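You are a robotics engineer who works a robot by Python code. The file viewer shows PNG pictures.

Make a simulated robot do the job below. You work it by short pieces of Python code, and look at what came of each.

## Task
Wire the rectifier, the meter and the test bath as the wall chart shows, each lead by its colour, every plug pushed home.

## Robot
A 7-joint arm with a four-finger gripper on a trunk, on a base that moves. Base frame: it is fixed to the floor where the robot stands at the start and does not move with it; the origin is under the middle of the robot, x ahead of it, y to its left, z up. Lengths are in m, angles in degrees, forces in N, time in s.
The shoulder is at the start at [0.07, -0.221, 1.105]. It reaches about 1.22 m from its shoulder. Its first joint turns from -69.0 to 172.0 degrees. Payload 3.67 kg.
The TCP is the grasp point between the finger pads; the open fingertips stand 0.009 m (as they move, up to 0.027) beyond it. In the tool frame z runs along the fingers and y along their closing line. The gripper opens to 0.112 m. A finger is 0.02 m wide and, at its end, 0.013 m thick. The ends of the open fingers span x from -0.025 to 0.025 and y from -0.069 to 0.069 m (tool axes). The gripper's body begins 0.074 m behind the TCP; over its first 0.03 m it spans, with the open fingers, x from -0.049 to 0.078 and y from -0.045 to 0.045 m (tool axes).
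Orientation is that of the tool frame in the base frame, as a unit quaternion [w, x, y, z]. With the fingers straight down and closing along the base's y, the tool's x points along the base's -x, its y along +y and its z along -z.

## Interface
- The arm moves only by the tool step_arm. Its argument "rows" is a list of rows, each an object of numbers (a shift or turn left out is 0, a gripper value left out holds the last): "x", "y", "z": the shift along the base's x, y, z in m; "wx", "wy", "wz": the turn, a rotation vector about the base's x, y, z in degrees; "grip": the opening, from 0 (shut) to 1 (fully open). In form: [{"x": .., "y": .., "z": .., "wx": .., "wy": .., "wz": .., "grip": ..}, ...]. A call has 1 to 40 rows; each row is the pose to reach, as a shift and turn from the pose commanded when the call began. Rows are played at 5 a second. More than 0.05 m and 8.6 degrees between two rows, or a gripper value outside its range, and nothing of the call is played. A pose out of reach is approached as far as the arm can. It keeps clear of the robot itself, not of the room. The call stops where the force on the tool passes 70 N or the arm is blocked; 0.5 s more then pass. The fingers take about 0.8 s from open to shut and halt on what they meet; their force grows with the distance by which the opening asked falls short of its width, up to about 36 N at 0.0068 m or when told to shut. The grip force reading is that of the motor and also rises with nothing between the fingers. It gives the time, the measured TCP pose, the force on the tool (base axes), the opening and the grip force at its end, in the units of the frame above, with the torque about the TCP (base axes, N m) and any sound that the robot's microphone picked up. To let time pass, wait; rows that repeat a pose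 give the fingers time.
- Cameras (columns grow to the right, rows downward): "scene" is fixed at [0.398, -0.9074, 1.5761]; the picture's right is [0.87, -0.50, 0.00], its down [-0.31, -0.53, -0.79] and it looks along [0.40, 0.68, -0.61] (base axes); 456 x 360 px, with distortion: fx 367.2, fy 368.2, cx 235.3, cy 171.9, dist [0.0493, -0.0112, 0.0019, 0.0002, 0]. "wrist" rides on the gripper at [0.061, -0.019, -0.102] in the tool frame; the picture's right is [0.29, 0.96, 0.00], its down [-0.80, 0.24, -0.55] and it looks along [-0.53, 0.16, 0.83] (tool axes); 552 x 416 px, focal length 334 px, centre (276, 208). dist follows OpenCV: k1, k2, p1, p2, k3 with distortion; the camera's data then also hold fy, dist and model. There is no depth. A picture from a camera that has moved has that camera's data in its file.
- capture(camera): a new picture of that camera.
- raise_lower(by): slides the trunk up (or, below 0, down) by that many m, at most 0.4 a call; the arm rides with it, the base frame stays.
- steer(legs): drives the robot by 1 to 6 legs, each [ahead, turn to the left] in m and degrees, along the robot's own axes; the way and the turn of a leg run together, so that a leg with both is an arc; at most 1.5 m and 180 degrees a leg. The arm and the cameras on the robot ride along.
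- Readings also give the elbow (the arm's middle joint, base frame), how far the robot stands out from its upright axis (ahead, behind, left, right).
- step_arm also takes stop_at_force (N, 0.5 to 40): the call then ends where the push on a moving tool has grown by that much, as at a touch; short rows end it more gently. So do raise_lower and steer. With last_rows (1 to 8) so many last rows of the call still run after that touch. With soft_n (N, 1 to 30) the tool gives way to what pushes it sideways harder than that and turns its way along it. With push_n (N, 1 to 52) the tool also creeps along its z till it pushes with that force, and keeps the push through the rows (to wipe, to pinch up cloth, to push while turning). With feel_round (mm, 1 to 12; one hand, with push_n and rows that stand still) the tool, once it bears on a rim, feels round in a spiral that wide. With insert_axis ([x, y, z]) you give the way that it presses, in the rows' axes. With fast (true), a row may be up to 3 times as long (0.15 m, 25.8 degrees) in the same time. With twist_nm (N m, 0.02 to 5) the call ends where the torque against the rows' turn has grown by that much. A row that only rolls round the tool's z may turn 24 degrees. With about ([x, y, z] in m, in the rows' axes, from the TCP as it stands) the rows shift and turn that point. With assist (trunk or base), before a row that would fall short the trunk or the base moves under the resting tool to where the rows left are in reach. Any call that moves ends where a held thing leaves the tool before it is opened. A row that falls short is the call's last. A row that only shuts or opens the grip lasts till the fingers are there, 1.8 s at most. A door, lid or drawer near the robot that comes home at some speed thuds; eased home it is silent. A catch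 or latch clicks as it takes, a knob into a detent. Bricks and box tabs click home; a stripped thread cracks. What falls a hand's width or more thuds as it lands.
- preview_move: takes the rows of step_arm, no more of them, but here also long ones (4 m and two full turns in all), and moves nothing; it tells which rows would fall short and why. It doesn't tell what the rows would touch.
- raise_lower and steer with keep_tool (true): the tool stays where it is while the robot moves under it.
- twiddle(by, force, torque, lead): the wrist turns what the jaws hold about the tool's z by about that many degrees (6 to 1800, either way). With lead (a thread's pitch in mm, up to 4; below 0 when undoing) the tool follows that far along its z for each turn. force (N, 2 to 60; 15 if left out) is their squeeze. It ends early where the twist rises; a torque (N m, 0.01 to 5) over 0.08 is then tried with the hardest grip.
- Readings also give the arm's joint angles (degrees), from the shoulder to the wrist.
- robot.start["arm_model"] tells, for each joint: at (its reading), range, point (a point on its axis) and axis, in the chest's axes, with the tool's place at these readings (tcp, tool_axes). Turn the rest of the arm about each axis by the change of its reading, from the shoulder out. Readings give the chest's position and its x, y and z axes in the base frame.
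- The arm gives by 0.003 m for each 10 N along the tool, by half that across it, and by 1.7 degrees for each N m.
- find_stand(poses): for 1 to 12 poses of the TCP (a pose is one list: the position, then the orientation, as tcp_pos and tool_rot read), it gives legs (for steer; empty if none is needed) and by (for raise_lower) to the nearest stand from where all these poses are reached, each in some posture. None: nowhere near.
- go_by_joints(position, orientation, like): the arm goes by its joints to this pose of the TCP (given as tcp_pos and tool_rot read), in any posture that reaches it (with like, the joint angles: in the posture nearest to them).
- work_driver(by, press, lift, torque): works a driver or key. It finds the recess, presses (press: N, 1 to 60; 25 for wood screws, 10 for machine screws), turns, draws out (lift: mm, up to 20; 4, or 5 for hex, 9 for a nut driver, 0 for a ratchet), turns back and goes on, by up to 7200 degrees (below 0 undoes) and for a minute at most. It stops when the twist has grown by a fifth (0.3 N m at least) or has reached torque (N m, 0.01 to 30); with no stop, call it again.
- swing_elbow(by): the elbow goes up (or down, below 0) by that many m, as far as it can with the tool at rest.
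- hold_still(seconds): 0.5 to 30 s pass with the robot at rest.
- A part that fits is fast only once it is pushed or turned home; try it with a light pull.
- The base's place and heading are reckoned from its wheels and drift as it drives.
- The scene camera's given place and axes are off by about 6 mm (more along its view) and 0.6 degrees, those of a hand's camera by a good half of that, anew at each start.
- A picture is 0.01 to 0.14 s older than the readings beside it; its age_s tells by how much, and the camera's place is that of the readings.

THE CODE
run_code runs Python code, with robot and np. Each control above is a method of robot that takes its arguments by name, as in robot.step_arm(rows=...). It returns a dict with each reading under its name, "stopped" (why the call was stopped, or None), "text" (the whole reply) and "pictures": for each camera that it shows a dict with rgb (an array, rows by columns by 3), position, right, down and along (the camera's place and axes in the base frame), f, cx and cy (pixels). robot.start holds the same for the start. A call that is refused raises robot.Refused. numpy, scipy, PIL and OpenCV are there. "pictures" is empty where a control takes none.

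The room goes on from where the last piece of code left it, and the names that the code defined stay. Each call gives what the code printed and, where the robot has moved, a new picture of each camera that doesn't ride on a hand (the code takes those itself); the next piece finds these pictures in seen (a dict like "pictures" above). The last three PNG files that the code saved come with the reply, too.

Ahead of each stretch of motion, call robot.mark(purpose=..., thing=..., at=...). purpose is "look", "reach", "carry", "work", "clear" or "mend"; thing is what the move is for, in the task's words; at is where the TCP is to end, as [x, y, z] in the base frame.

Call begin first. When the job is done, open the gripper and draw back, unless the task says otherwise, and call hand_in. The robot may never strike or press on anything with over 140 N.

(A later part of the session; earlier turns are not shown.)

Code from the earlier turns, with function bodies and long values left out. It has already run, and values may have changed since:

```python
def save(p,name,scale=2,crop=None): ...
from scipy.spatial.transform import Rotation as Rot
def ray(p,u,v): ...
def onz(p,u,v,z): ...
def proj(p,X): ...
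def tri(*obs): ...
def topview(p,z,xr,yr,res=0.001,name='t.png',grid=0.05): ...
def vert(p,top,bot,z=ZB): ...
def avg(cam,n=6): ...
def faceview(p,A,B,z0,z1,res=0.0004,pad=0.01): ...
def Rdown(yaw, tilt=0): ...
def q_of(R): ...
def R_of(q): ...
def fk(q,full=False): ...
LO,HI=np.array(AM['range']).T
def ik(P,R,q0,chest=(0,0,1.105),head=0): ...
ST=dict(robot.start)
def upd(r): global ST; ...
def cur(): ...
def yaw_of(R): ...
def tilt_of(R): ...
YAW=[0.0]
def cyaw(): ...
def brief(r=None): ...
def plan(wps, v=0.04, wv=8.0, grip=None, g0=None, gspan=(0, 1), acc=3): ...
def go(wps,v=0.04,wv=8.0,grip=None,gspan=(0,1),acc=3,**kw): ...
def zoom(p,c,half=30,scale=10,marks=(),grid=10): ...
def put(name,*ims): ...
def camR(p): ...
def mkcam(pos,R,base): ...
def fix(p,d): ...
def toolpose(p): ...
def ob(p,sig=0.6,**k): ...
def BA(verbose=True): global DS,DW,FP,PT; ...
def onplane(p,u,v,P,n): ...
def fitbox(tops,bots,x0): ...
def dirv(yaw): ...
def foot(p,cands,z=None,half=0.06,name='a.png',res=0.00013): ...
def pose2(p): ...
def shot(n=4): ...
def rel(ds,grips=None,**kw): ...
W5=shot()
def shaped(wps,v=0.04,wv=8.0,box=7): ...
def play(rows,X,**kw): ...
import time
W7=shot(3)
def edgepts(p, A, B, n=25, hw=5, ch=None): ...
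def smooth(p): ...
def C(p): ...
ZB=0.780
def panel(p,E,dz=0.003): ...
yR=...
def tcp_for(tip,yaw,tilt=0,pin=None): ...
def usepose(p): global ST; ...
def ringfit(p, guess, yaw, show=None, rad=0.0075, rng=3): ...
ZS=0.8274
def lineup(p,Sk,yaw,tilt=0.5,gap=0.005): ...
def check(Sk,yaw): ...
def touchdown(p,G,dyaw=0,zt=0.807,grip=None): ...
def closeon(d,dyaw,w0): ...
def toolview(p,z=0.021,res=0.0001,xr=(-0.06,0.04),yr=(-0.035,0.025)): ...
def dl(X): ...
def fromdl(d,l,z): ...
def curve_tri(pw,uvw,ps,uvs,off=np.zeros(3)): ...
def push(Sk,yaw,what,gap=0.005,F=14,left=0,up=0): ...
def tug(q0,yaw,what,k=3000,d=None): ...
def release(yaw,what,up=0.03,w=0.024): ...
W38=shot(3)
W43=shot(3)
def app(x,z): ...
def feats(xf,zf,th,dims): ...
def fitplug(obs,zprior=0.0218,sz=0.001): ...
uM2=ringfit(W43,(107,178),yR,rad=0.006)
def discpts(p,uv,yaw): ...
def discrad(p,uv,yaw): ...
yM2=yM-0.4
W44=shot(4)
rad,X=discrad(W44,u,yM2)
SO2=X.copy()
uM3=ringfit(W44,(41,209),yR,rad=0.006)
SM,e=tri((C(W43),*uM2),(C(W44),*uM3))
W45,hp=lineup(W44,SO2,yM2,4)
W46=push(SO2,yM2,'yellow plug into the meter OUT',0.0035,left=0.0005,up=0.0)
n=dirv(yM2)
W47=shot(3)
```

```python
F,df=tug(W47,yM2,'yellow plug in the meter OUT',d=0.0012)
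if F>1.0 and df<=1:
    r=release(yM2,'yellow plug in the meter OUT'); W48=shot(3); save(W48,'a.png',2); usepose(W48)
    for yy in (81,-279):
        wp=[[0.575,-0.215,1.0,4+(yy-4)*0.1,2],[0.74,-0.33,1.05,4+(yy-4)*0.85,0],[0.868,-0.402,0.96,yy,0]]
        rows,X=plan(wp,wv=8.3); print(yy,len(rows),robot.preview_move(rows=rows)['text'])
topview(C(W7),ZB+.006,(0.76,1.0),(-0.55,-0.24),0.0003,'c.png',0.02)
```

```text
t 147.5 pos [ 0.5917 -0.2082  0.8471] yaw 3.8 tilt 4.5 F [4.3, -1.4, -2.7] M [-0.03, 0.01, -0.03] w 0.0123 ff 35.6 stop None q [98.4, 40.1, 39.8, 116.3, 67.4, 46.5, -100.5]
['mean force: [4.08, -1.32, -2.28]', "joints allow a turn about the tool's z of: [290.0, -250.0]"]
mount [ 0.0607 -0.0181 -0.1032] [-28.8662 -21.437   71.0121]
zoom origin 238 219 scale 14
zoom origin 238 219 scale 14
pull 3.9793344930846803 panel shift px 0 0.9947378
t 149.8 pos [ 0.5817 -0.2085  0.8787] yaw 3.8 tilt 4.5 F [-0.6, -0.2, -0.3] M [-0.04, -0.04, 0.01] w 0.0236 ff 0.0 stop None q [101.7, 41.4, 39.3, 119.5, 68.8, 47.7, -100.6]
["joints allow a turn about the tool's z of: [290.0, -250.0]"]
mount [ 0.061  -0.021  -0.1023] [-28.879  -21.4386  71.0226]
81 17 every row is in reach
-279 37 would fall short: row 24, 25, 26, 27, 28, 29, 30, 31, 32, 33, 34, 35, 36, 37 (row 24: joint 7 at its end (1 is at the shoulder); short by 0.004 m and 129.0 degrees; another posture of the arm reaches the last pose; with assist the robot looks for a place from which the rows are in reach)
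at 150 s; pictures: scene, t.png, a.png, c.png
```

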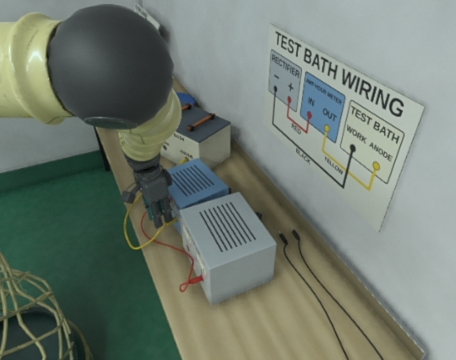

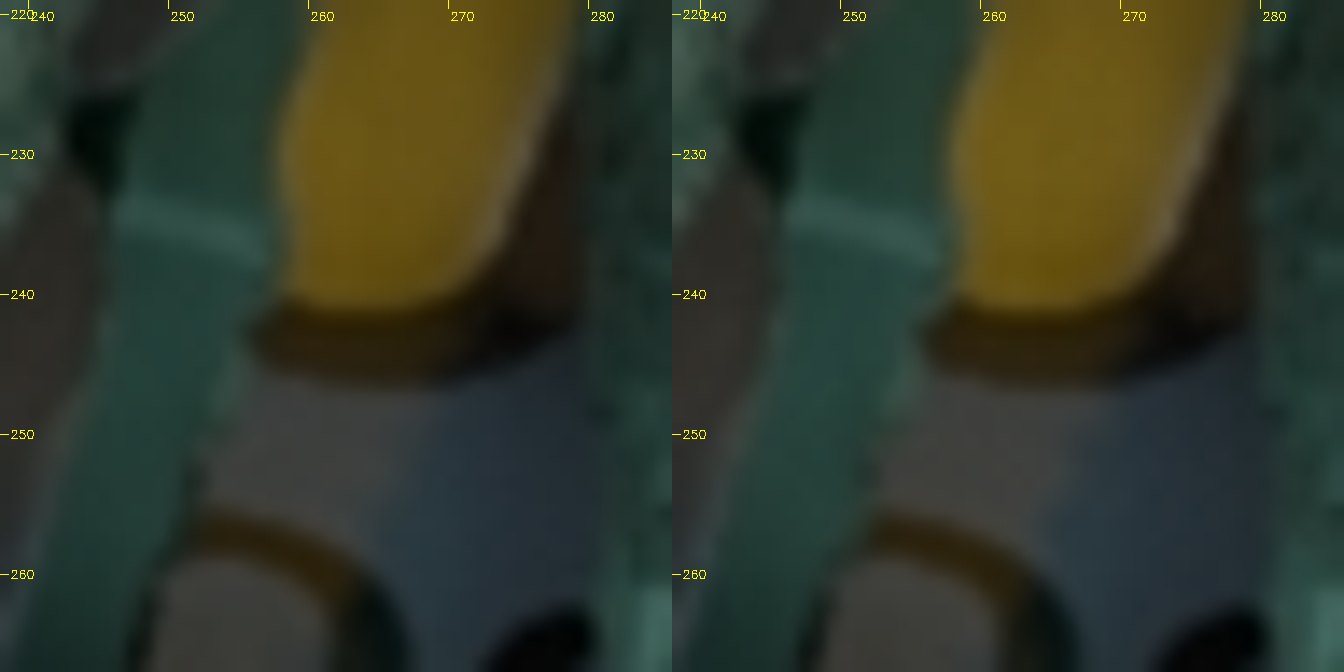

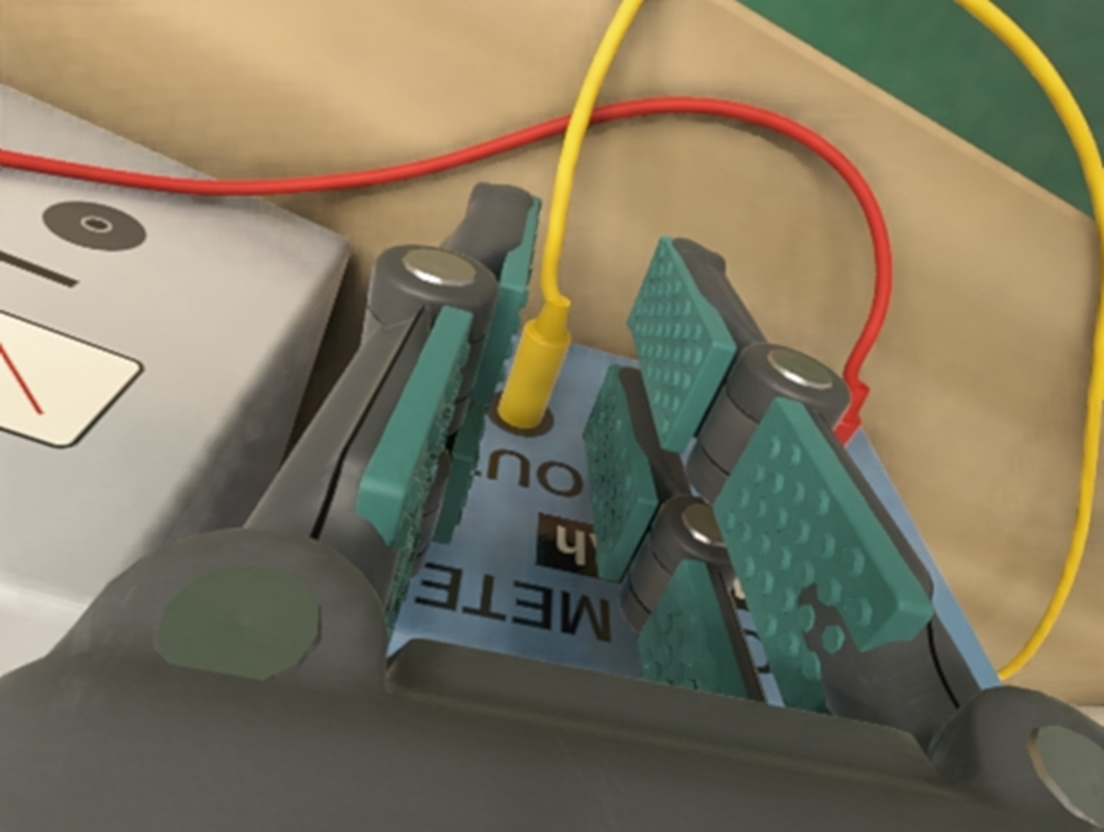

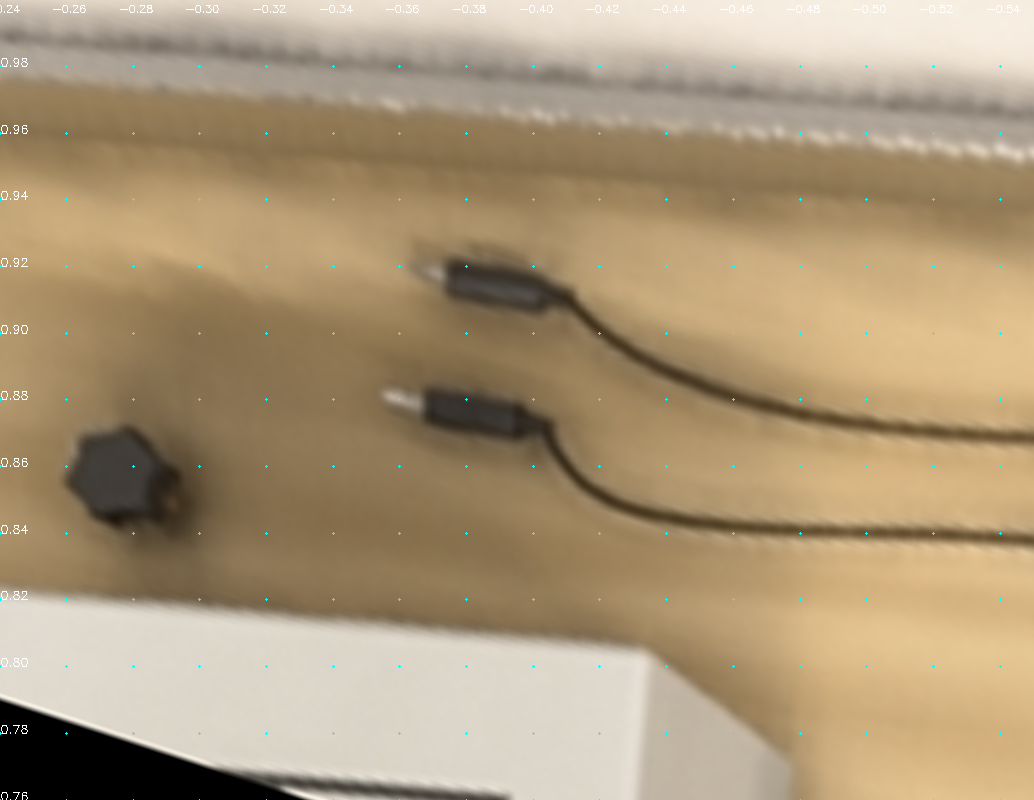

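```python
rng=np.random.default_rng(0); ch=np.array(ST['chest position'])
def sols(P,yaw,n=40):
    out=[]
    for k in range(n):
        q,e=ik(P,Rdown(yaw),rng.uniform(LO,HI),ch,-0.7)
        if e<0.01: out.append(np.r_[q.round(0),(fk(q,True)[2][3]+ch).round(2)])
    return np.array(sorted(out,key=lambda a:(np.sign(a[5]),a[1])))
np.set_printoptions(precision=4,suppress=True,linewidth=170)
print(sols((0.868,-0.402,0.81),80))
for wp in ([[0.575,-0.215,1.0,12,2],[0.74,-0.33,1.05,70,0],[0.868,-0.402,0.96,80,0],[0.868,-0.402,0.807,80,0]],
           [[0.575,-0.215,1.0,12,2],[0.74,-0.33,1.05,70,0],[0.868,-0.402,0.96,80,0],[0.868,-0.402,0.807,80,0],[0.85,-0.45,1.1,70,0],[0.6,-0.5,1.2,10,0],[0.54,-0.31,0.85,-6,0],[0.58,-0.31,0.85,-6,0]]):
    rows,X=plan(wp,v=0.06,wv=10); print(len(rows),robot.preview_move(rows=rows)['text'])
```

```text
[[  91.     -8.    -39.     64.     61.    -47.   -124.      0.59   -0.17    1.35]
 [  94.     -4.    -29.     64.     48.    -42.   -119.      0.59   -0.2     1.37]
 [  98.      6.    -11.     64.     17.    -35.   -103.      0.58   -0.29    1.4 ]
 [  98.      9.     -6.     64.      9.    -35.    -98.      0.58   -0.31    1.41]
 [  98.     14.      2.     64.     -6.    -35.    -89.      0.57   -0.34    1.41]
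 [  98.     14.      3.     64.     -8.    -35.    -88.      0.57   -0.35    1.41]
 [  96.     23.     19.     64.    -36.    -38.    -73.      0.55   -0.42    1.39]
 [  94.     29.     30.     64.    -51.    -43.    -65.      0.53   -0.46    1.37]
 [  93.     29.     32.     64.    -53.    -43.    -65.      0.53   -0.46    1.36]
 [  87.     36.     50.     64.    -71.    -52.    -59.      0.5    -0.5     1.32]
 [  87.     36.     49.     64.    -70.    -51.    -59.      0.51   -0.5     1.32]
 [  84.     38.     57.     64.    -77.    -55.    -58.      0.49   -0.51    1.3 ]
 [  53.     39.    118.     64.   -116.    -80.    -61.      0.42   -0.52    1.13]
 [  79.     40.     68.     64.    -85.    -60.    -57.      0.48   -0.53    1.27]
 [  71.     41.     83.     64.    -95.    -66.    -57.      0.46   -0.54    1.23]
 [  72.     41.     80.     64.    -93.    -65.    -56.      0.46   -0.54    1.24]
 [  59.     41.    106.     64.   -109.    -75.    -59.      0.43   -0.53    1.16]
 [  85.    -14.    -54.     64.   -104.     54.     52.      0.58   -0.13    1.3 ]
 [  93.     -6.    -33.     64.   -127.     44.     59.      0.59   -0.19    1.36]
 [  96.     23.     19.     64.    145.     38.    107.      0.55   -0.42    1.39]
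 [  96.     25.     22.     64.    140.     39.    110.      0.55   -0.43    1.38]
 [  95.     27.     26.     64.    134.     41.    113.      0.54   -0.44    1.38]
 [  42.     30.    147.     64.     42.     92.    111.      0.4    -0.46    1.05]
 [  42.     30.    147.     64.     42.     92.    111.      0.4    -0.46    1.05]
 [  93.     30.     32.     64.    127.     44.    116.      0.53   -0.46    1.36]
 [  44.     33.    139.     64.     48.     89.    114.      0.4    -0.48    1.07]
 [  88.     35.     46.     64.    112.     50.    120.      0.51   -0.5     1.33]
 [  48.     36.    129.     64.     56.     85.    117.      0.41   -0.5     1.1 ]
 [  85.     37.     53.     64.    107.     53.    122.      0.5    -0.51    1.31]
 [  71.     41.     82.     64.     86.     66.    123.      0.46   -0.54    1.23]
 [  75.     41.     74.     64.     91.     62.    124.      0.47   -0.53    1.25]]
16 every row is in reach
34 every row is in reach
at 150 s; pictures: scene
```

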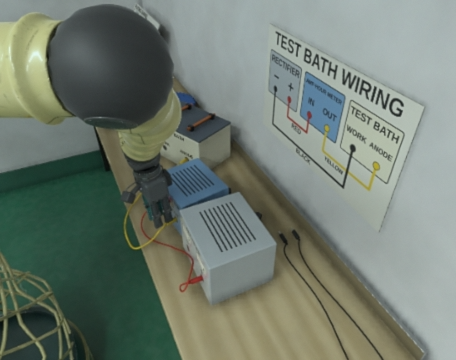

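```python
robot.mark(purpose='reach',thing='black lead, first plug',at=[0.868,-0.403,0.808])
r=go([[0.575,-0.215,0.99,10,2]])
q0=np.array(ST['joint angles']); goal=(0.85,-0.41,1.0)
q1,e=ik(goal,Rdown(80),np.array([115,12,0,80,0,-40,-92.]),ch,-0.7); print(q0,q1,e)
Rc=Rot.from_euler('z',-0.7,degrees=True)
for t in np.linspace(0,1,11):
    p,R,pts=fk(q0+(q1-q0)*t,True); print((Rc.apply(p)+ch).round(3),R[:,2].round(2),(Rc.apply(pts[3])+ch).round(2))
```

```text
t 151.4 pos [ 0.5764 -0.2143  0.9898] yaw 10.2 tilt 2.1 F [-0.2, 0.0, -0.1] M [0.02, 0.02, -0.02] w 0.0236 ff 0.1 stop None q [113.4, 45.3, 40.2, 125.1, 82.8, 53.4, -115.2]
[ 113.4   45.3   40.2  125.1   82.8   53.4 -115.2] [117.8713  12.2257  -4.831   78.751   -2.2398 -38.4706 -92.0141] 1.1605914545993314e-06
[ 0.577 -0.217  0.991] [ 0.03  0.01 -1.  ] [ 0.42 -0.58  1.5 ]
[ 0.636 -0.223  0.97 ] [ 0.18  0.04 -0.98] [ 0.44 -0.56  1.5 ]
[ 0.69  -0.23   0.956] [ 0.3   0.08 -0.95] [ 0.46 -0.54  1.51]
[ 0.736 -0.239  0.947] [ 0.38  0.13 -0.91] [ 0.47 -0.51  1.52]
[ 0.773 -0.248  0.943] [ 0.43  0.19 -0.88] [ 0.48 -0.49  1.53]
[ 0.801 -0.259  0.941] [ 0.43  0.25 -0.87] [ 0.49 -0.47  1.54]
[ 0.821 -0.275  0.942] [ 0.39  0.28 -0.88] [ 0.5  -0.44  1.55]
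[ 0.833 -0.297  0.946] [ 0.32  0.29 -0.9 ] [ 0.51 -0.42  1.55]
[ 0.841 -0.326  0.954] [ 0.22  0.24 -0.94] [ 0.52 -0.39  1.56]
[ 0.845 -0.365  0.971] [ 0.11  0.15 -0.98] [ 0.53 -0.37  1.57]
[ 0.85 -0.41  1.  ] [-0.  0. -1.] [ 0.53 -0.34  1.57]
at 151 s; pictures: scene
```

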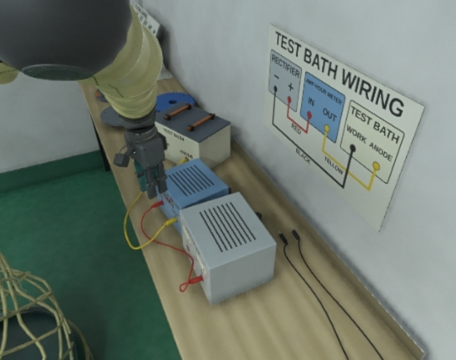

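```python
for goal in [(0.74,-0.37,1.10),(0.70,-0.33,1.08),(0.80,-0.40,1.12)]:
    q1,e=ik(goal,Rdown(80),np.array([128,12,0,90,0,-40,-92.]),ch,-0.7); print(goal,q1.round(),e)
    T=np.array([Rc.apply(fk(q0+(q1-q0)*t)[0])+ch for t in np.linspace(0,1,11)]); print(T.T.round(3))
```

```text
(0.74, -0.37, 1.1) [135.   9.  -7. 101.  -2. -33. -91.] 6.412769142895394e-06
[[ 0.577  0.624  0.665  0.699  0.724  0.741  0.75   0.753  0.752  0.747  0.74 ]
 [-0.217 -0.214 -0.212 -0.21  -0.211 -0.216 -0.227 -0.248 -0.278 -0.32  -0.37 ]
 [ 0.991  0.984  0.983  0.987  0.993  1.002  1.012  1.024  1.04   1.064  1.1  ]]
(0.7, -0.33, 1.08) [136.   7.  -6. 108.  -1. -27. -89.] 1.0016507614790391e-05
[[ 0.577  0.617  0.651  0.679  0.699  0.712  0.718  0.718  0.714  0.707  0.7  ]
 [-0.217 -0.211 -0.204 -0.199 -0.195 -0.196 -0.204 -0.221 -0.247 -0.284 -0.33 ]
 [ 0.991  0.985  0.984  0.987  0.992  0.998  1.006  1.016  1.029  1.05   1.08 ]]
(0.8, -0.4, 1.12) [132.  11.  -7.  91.  -3. -40. -91.] 1.5137424047912174e-06
[[ 0.577  0.633  0.684  0.726  0.759  0.782  0.797  0.804  0.806  0.804  0.8  ]
 [-0.217 -0.217 -0.219 -0.221 -0.225 -0.233 -0.247 -0.27  -0.304 -0.348 -0.4  ]
 [ 0.991  0.982  0.98   0.985  0.993  1.003  1.015  1.03   1.05   1.078  1.12 ]]
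at 151 s; pictures: none, as the robot has not moved
```

```python
r=upd(robot.go_by_joints(position=list(goal),orientation=[float(v) for v in q_of(Rdown(80))],like=[float(v) for v in q1])); YAW[0]=80; print(r['text'])
W49=shot(3); S49=avg('scene',3); save(W49,'b.png',2); save(S49,'c.png',6,(70,110,230,270))
topview(C(W49),ZB+.006,(0.76,1.0),(-0.55,-0.24),0.0003,'a.png',0.02)
```

```text
time_s: 154.9
tcp_pos: [0.8005, -0.4004, 1.1198]
tool_rot: [-0.001, -0.644, 0.765, -0.001]
force: [0.1, -0.4, -0.3]
moment: [-0.01, -0.01, -0.01]
gripper_width: 0.0236
finger_force: 0.2
joint angles: [132.0, 10.9, -7.5, 90.5, -2.6, -40.6, -91.9]
elbow: [0.4687, -0.3302, 1.6829]
trunk travel left (down, up): [-0.817, 0.023]
robot x, y, heading: [-0.0023, -0.0003, -0.7]
stands out: [0.869, 0.28, 0.3, 0.482]
chest position: [-0.0007, 0.0007, 1.3695]
chest axes: [[0.9999, -0.0105, -0.0003], [0.0105, 0.9999, 0.0004], [0.0003, -0.0004, 1.0]]
mount [ 0.0621 -0.019  -0.1032] [-28.9592 -21.5434  71.0297]
at 155 s; pictures: scene, b.png, c.png, a.png
```

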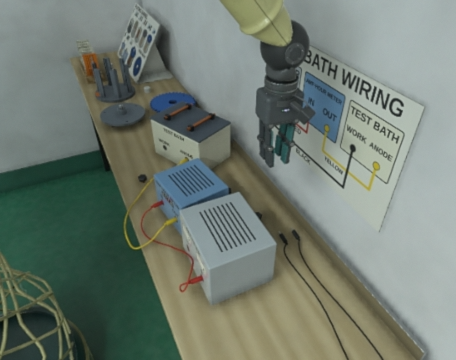

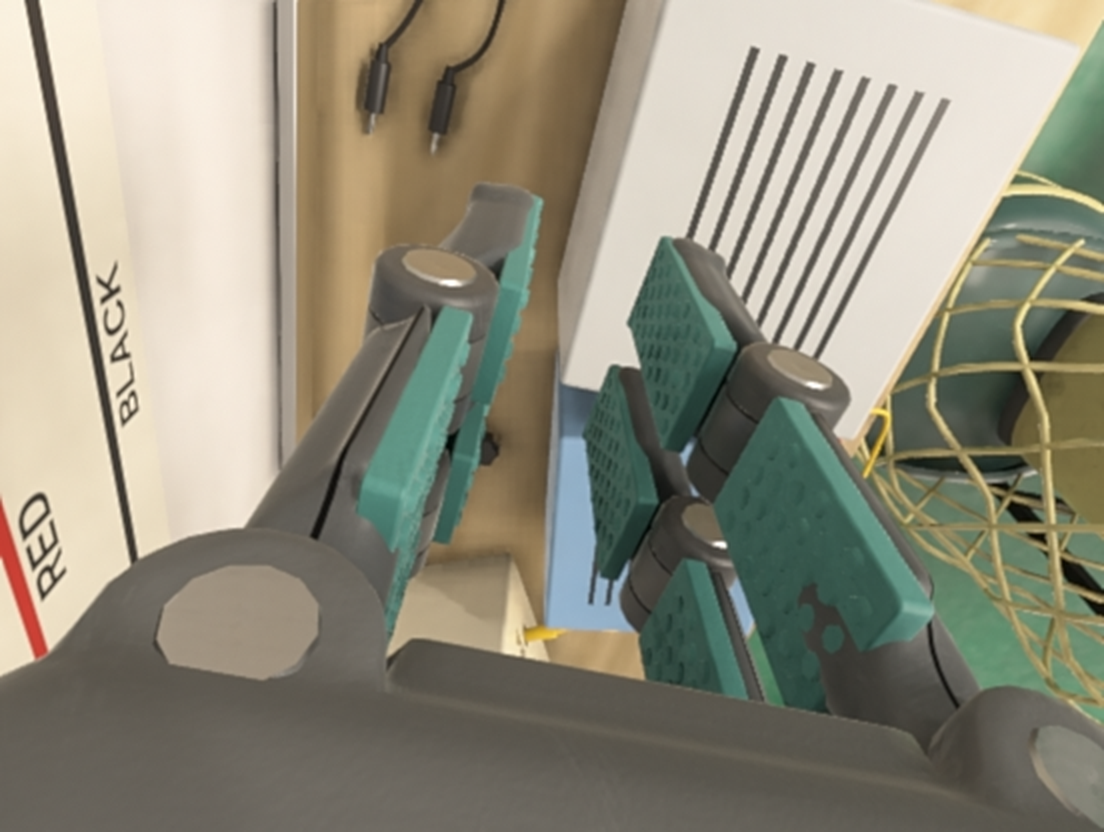

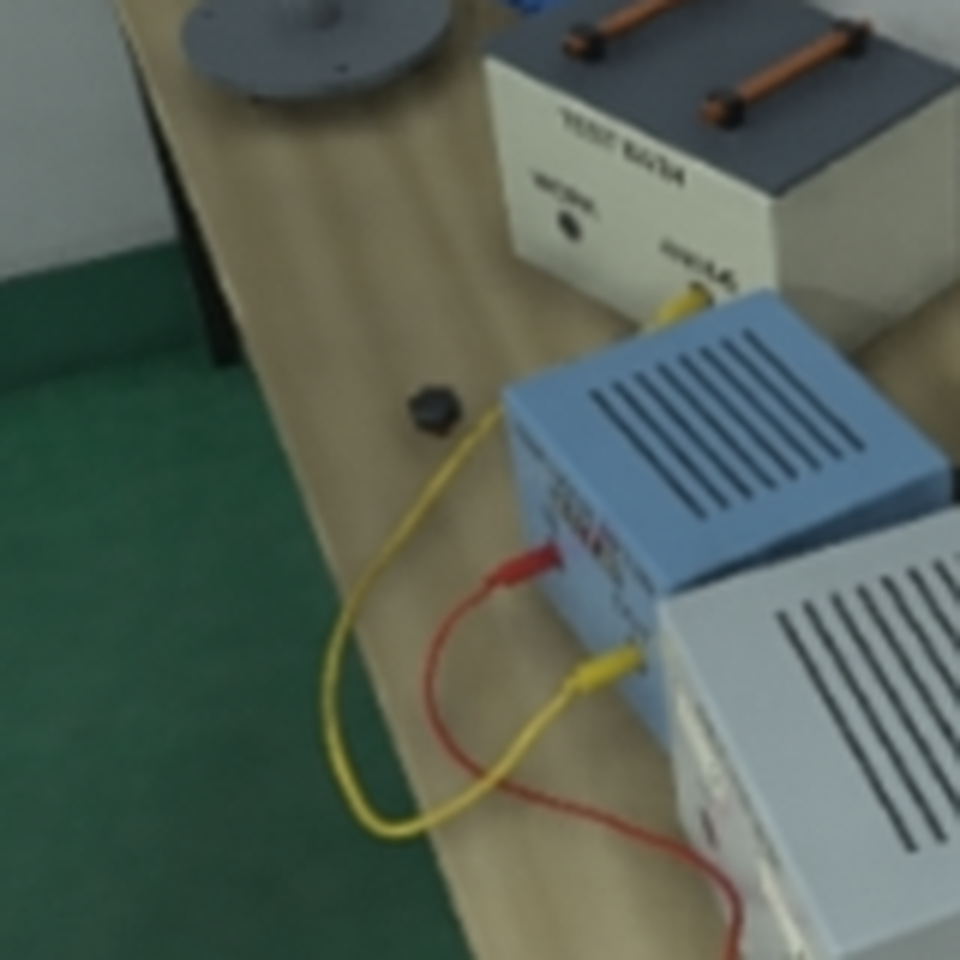

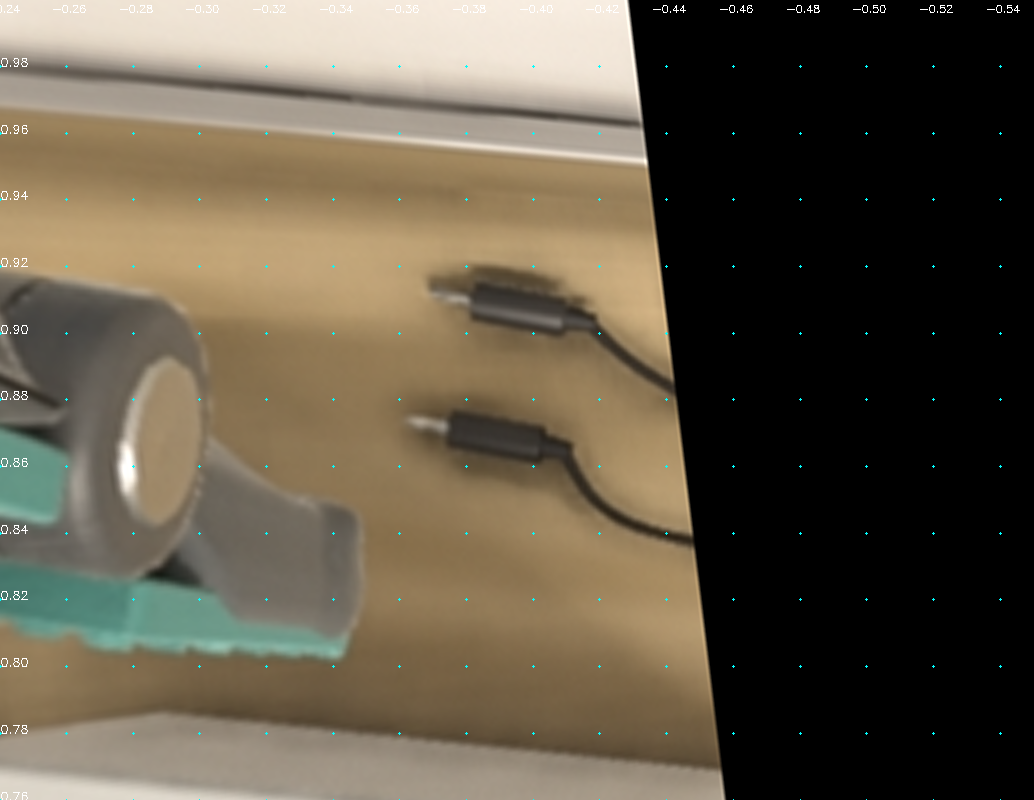

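```python
usepose(W49)
y2=80.3; G=np.array([0.865,-0.411,0])+dirv(y2)*0.007
a=G+dirv(y2+90)*0.008
r=go([[a[0]-0.005,a[1],0.97,y2],[a[0],a[1],0.828,y2]],v=0.035,grip=0.036/0.112)
W50=shot(3); save(W50,'b.png',2)
foot(C(W50),[(G,y2,0.0125),(pose2(W50)[0],cyaw(),ST['gripper_width'])],z=ZB+0.006)
```

```text
t 157.7 pos [ 0.8586 -0.4023  0.827 ] yaw 80.3 tilt 0.2 F [0.0, 0.1, 0.6] M [0.01, 0.02, 0.0] w 0.0356 ff 0.0 stop None q [101.0, 12.8, -1.3, 67.3, -1.8, -33.5, -92.1]
mount [ 0.061  -0.0183 -0.1037] [-28.8973 -21.4018  71.1493]
at 158 s; pictures: scene, b.png, a.png
```

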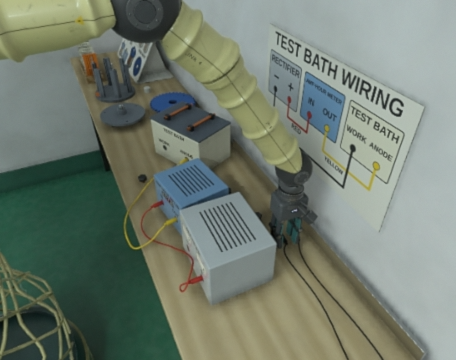

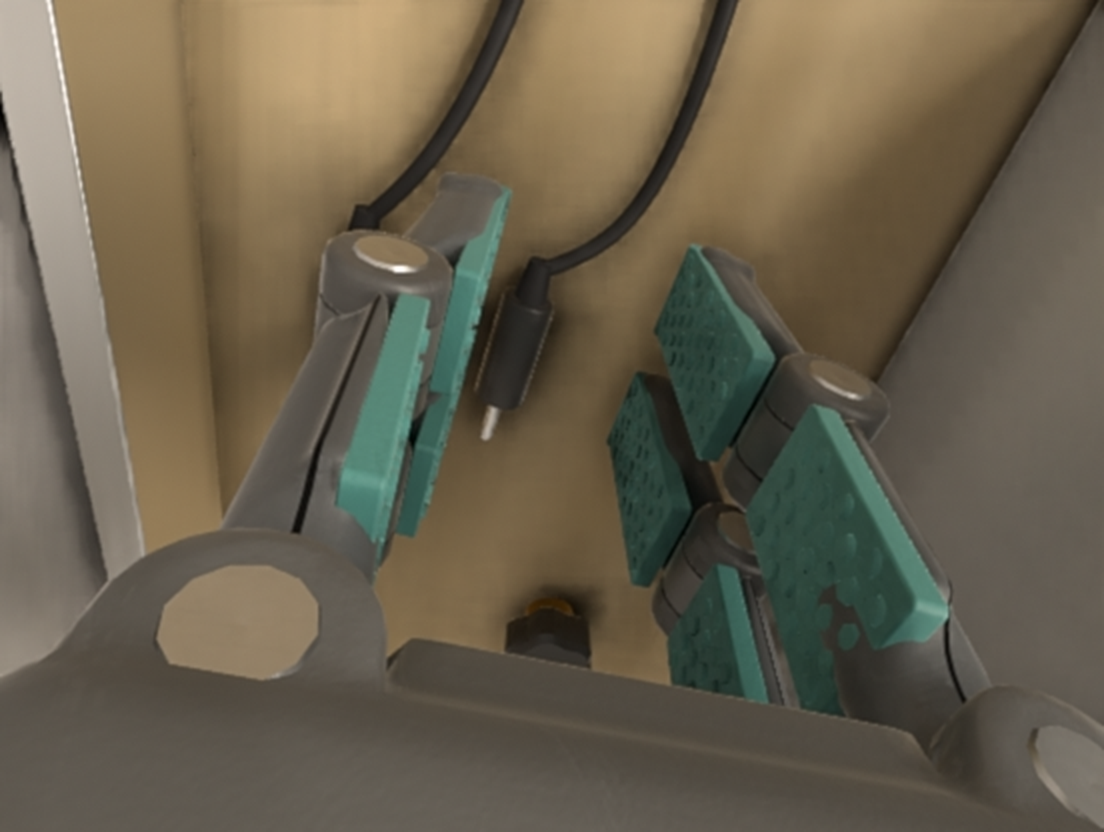

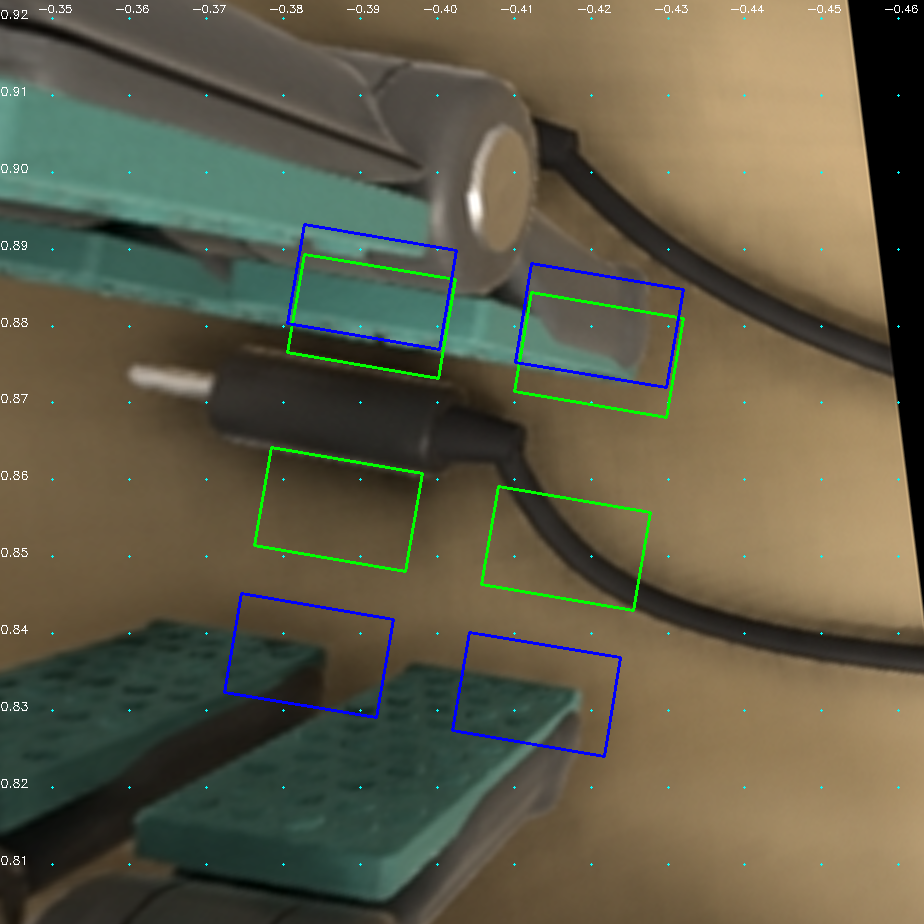

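```python
def grasp(p,tip,yaw,back=0.044):
    P,R=pose2(p); G=np.array([tip[0],tip[1],0])-dirv(yaw)*back; w0=ST['gripper_width']
    r=touchdown(p,P,0)
    q=shot(2); P2,R2=pose2(q); d=G-(P+P2)/2; d[2]=0; dy=(yaw-yaw_of(R2)+180)%360-180; print(P2,d,dy)
    if not(r['stopped'] and P2[2]<0.8105): put('a.png',toolview(q)); return None
    rows=[dict(x=float(d[0]*k),y=float(d[1]*k),z=0.001,wz=float(dy*k),grip=float(w/0.112)) for k,w in ((0.33,w0*.67+.017*.33),(0.66,w0*.33+.017*.67),(1,0.017),(1,0),(1,0))]
    r=upd(robot.step_arm(rows=rows)); brief(r)
    q2=shot(3); put('a.png',toolview(W5),toolview(q2),toolview(q)); return q2
W52=grasp(W50,(0.8737,-0.360),80)
```

```text
t 160.0 pos [ 0.857  -0.4026  0.8058] yaw 80.2 tilt 0.1 F [0.7, 0.2, 1.0] M [-0.03, 0.01, -0.02] w 0.0356 ff 0.0 stop stopped in row 9: the force on the tool changed by as much as was asked; the commanded pose now lies on the row's line, as far along as the tool got q [98.9, 12.8, -0.8, 65.5, -1.9, -33.2, -92.0]
mount [ 0.0612 -0.02   -0.1053] [-29.0724 -21.3825  71.0436]
[ 0.8577 -0.4026  0.807 ] [ 0.0079 -0.0009  0.    ] -0.17995066779059243
t 161.7 pos [ 0.8667 -0.4027  0.809 ] yaw 79.9 tilt 0.1 F [0.3, 0.2, 0.2] M [-0.02, -0.01, -0.03] w 0.0123 ff 35.3 stop None q [98.4, 12.7, -0.7, 63.8, -1.8, -34.5, -91.6]
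mount [ 0.0609 -0.0157 -0.103 ] [-28.8285 -21.5471  71.0691]
at 162 s; pictures: scene, a.png
```

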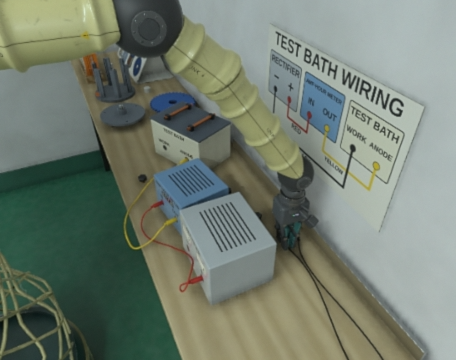

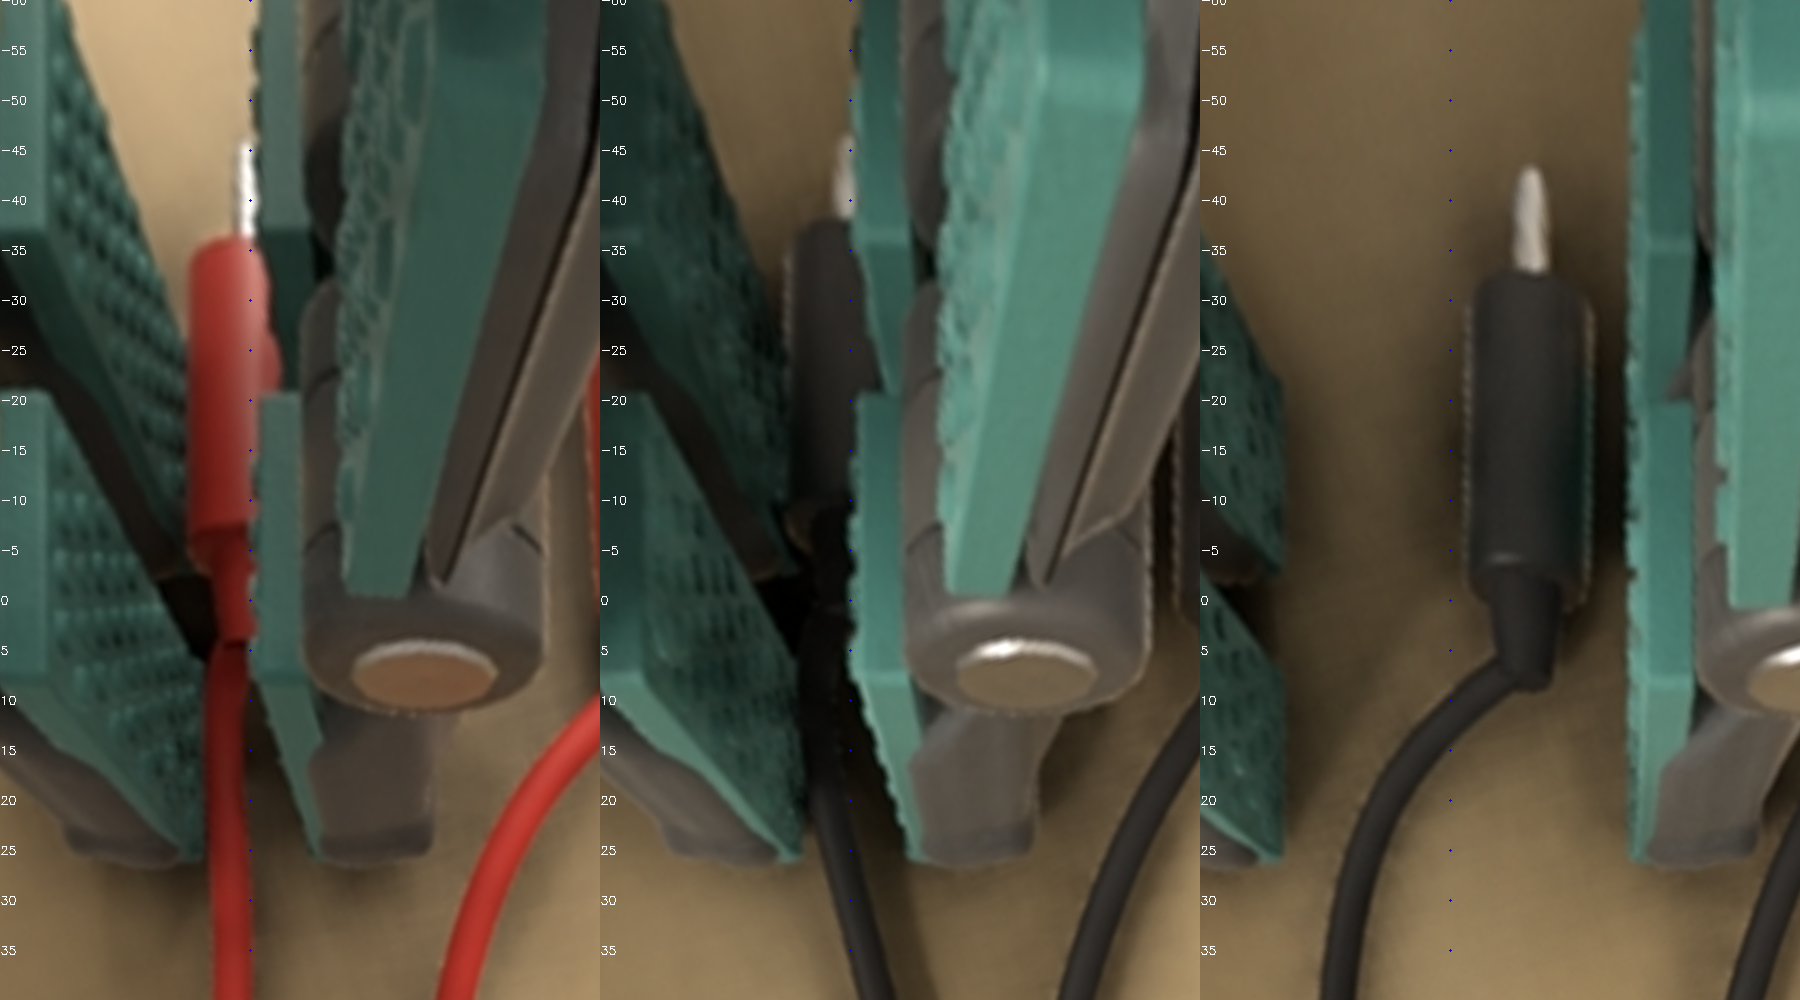

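```python
usepose(W52)
robot.mark(purpose='carry',thing='black lead, first plug, to the rectifier -',at=[0.56,-0.31,0.849])
wp=[[0.85,-0.44,0.97,72,0],[0.78,-0.57,1.20,35,0],[0.70,-0.68,1.36,-10,0]]
rows,X=plan(wp+[[0.62,-0.85,1.40,-10,0],[0.56,-0.52,1.1,-8,0],[0.53,-0.32,0.86,-6,2],[0.58,-0.31,0.85,-6,2]],v=0.06,wv=10); print(robot.preview_move(rows=rows)['text'])
r=go(wp); time.sleep(0.8)
W53=shot(3); S53=avg('scene',4); save(S53,'b.png',3); put('c.png',toolview(W7),toolview(W53))
P,R=pose2(W53); mk=proj(C(S53),P+R.apply([[-0.048,0,0.0225],[-0.034,0,0.022],[-0.025,-0.017,0.026],[0.025,-0.017,0.026]])); print(mk)
put('a.png',zoom(S53,mk.mean(0),36,14,mk))
```

```text
every row is in reach
t 166.1 pos [ 0.6988 -0.6819  1.3606] yaw -9.6 tilt -0.1 F [0.5, 0.9, -0.3] M [-0.01, 0.03, 0.01] w 0.0123 ff 35.7 stop None q [143.6, 12.6, -39.9, 80.4, 15.7, -64.6, -37.1]
mount [ 0.0601 -0.0183 -0.1023] [-28.8864 -21.5984  71.1696]
[[391.93   137.8634]
 [382.0892 139.7909]
 [384.4179 152.1269]
 [346.4389 161.2767]]
zoom origin 340 112 scale 14
at 167 s; pictures: scene, b.png, c.png, a.png
```

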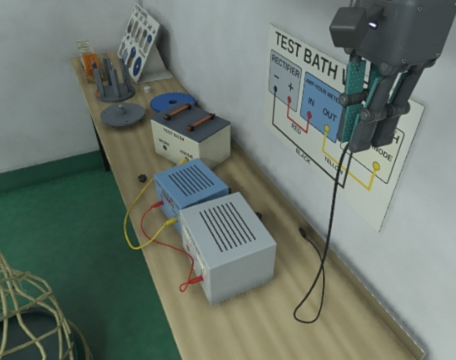

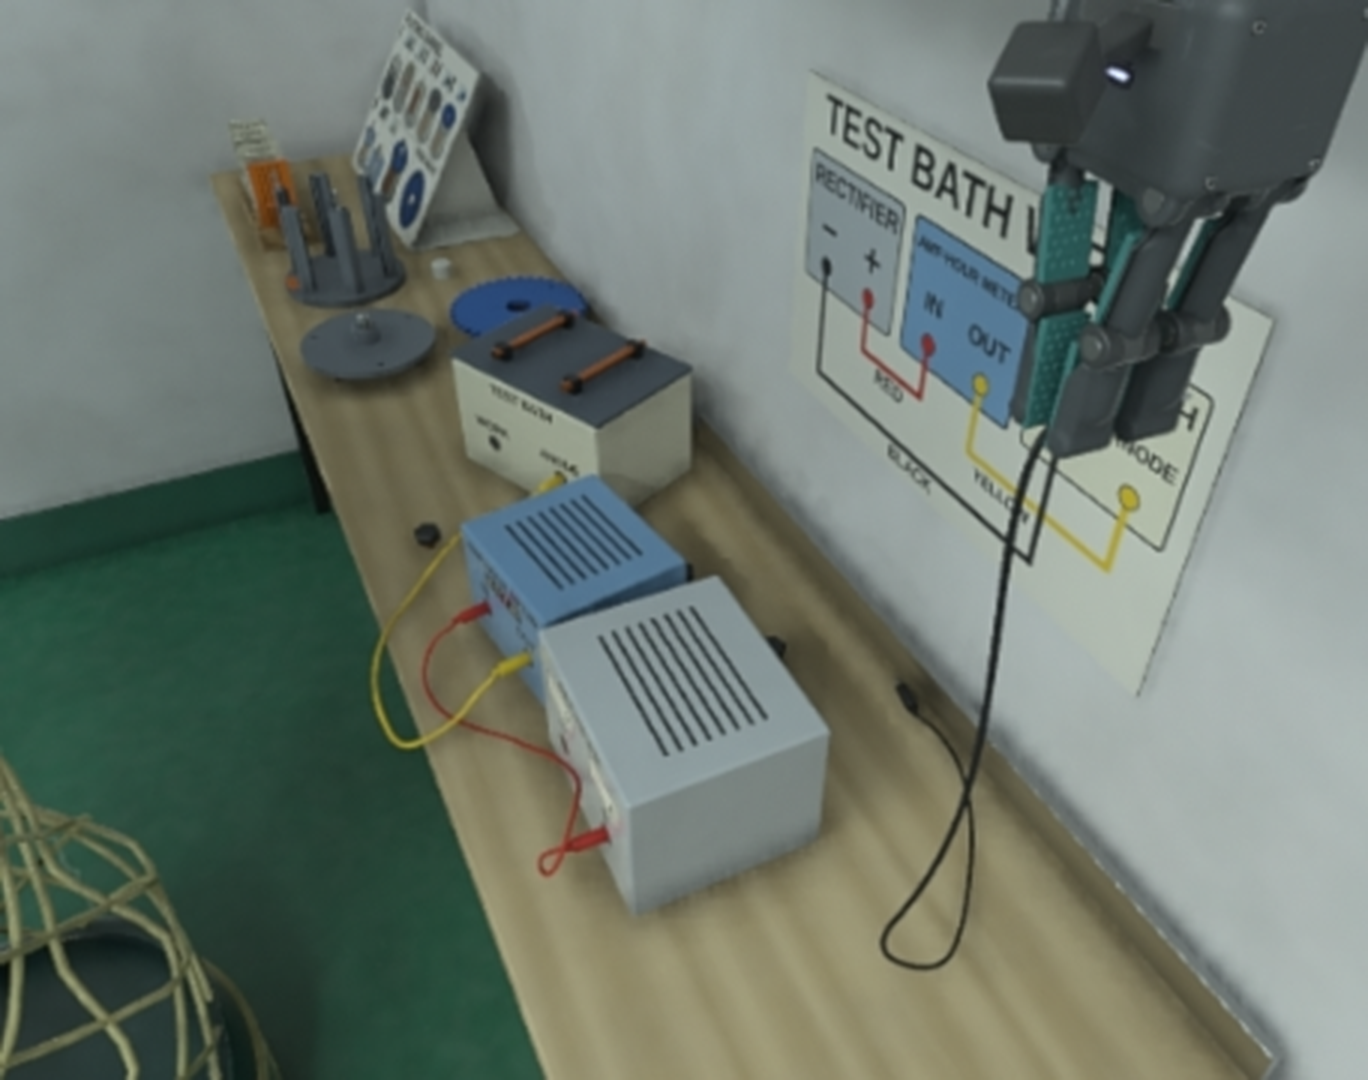

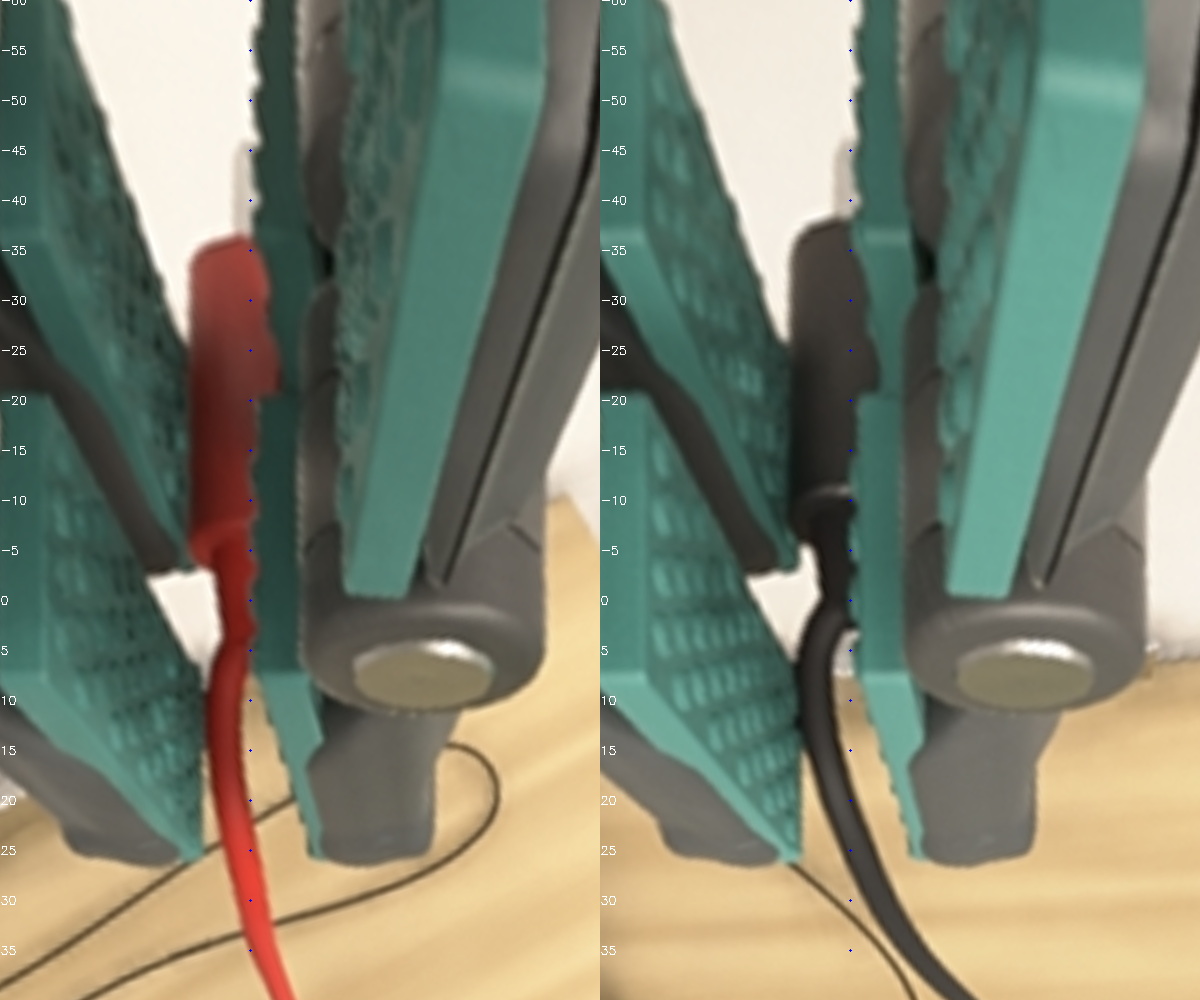

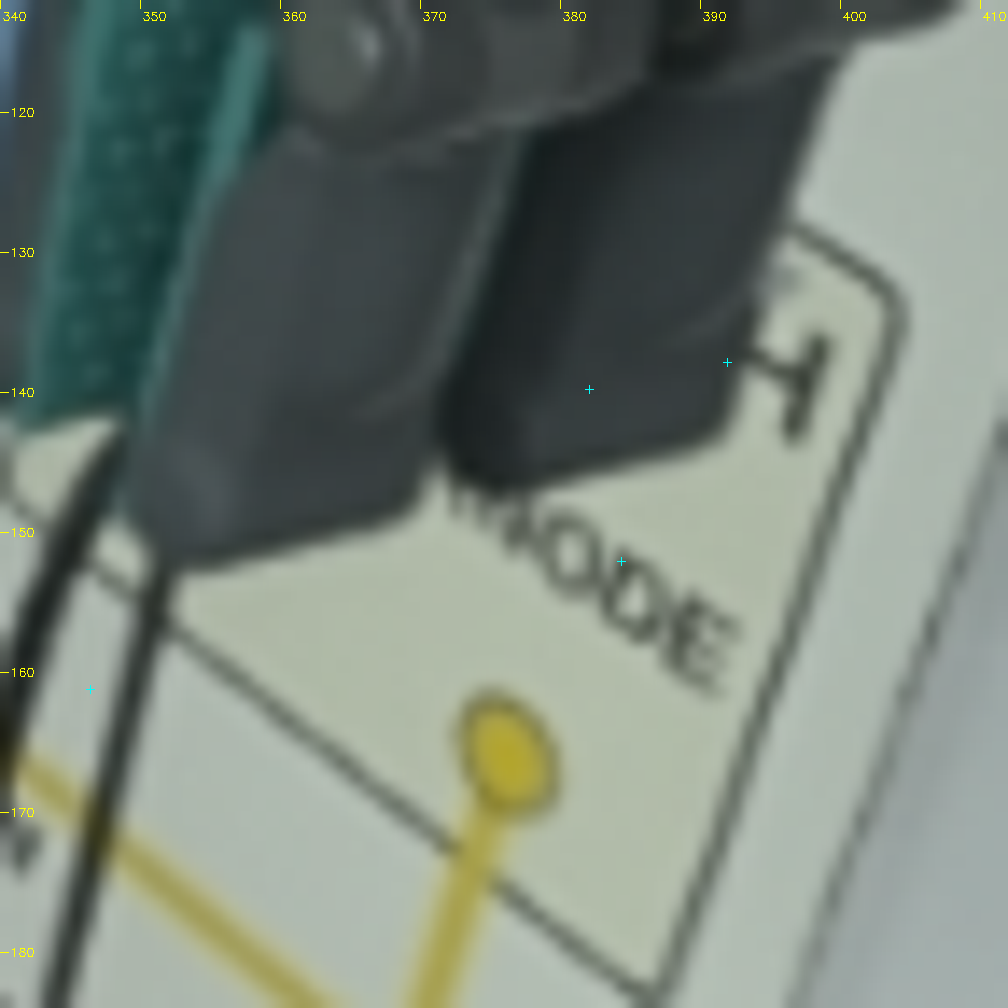

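```python
tip,pit=fitplug([-11.0,-38.2,-46.6,2.8])
usepose(W53)
wp=[[0.64,-0.84,1.54,-30,3]]
rows,X=plan(wp,v=0.025); pv=robot.preview_move(rows=rows)['text']; print(pv)
if pv.startswith('every'):
    r=go(wp,v=0.025,acc=4); time.sleep(1.0); print(r['elbow'])
    W54=shot(2); S54=avg('scene',2); save(S54,'b.png',3); save(W54,'c.png',2)
    topview(C(S54),ZB+.006,(0.5,1.0),(-0.85,-0.3),0.0006,'a.png',0.05)
```

```text
front -0.03496736341108983 0.023167387890351433 pitch down 4.578309813431511 tip [-0.0489  0.      0.0243] [-1.1 -0.9  0.1  2.   1.4]
every row is in reach
t 170.7 pos [ 0.6391 -0.838   1.5416] yaw -29.9 tilt 3.1 F [0.8, 0.1, -0.5] M [-0.02, -0.03, 0.01] w 0.0123 ff 35.9 stop None q [146.5, 22.0, -51.3, 55.4, 15.0, -84.6, -24.7]
[0.3447, -0.4465, 1.7494]
mount [ 0.0595 -0.0191 -0.1014] [-28.8955 -21.4835  71.19  ]
at 171 s; pictures: scene, b.png, c.png, a.png
```

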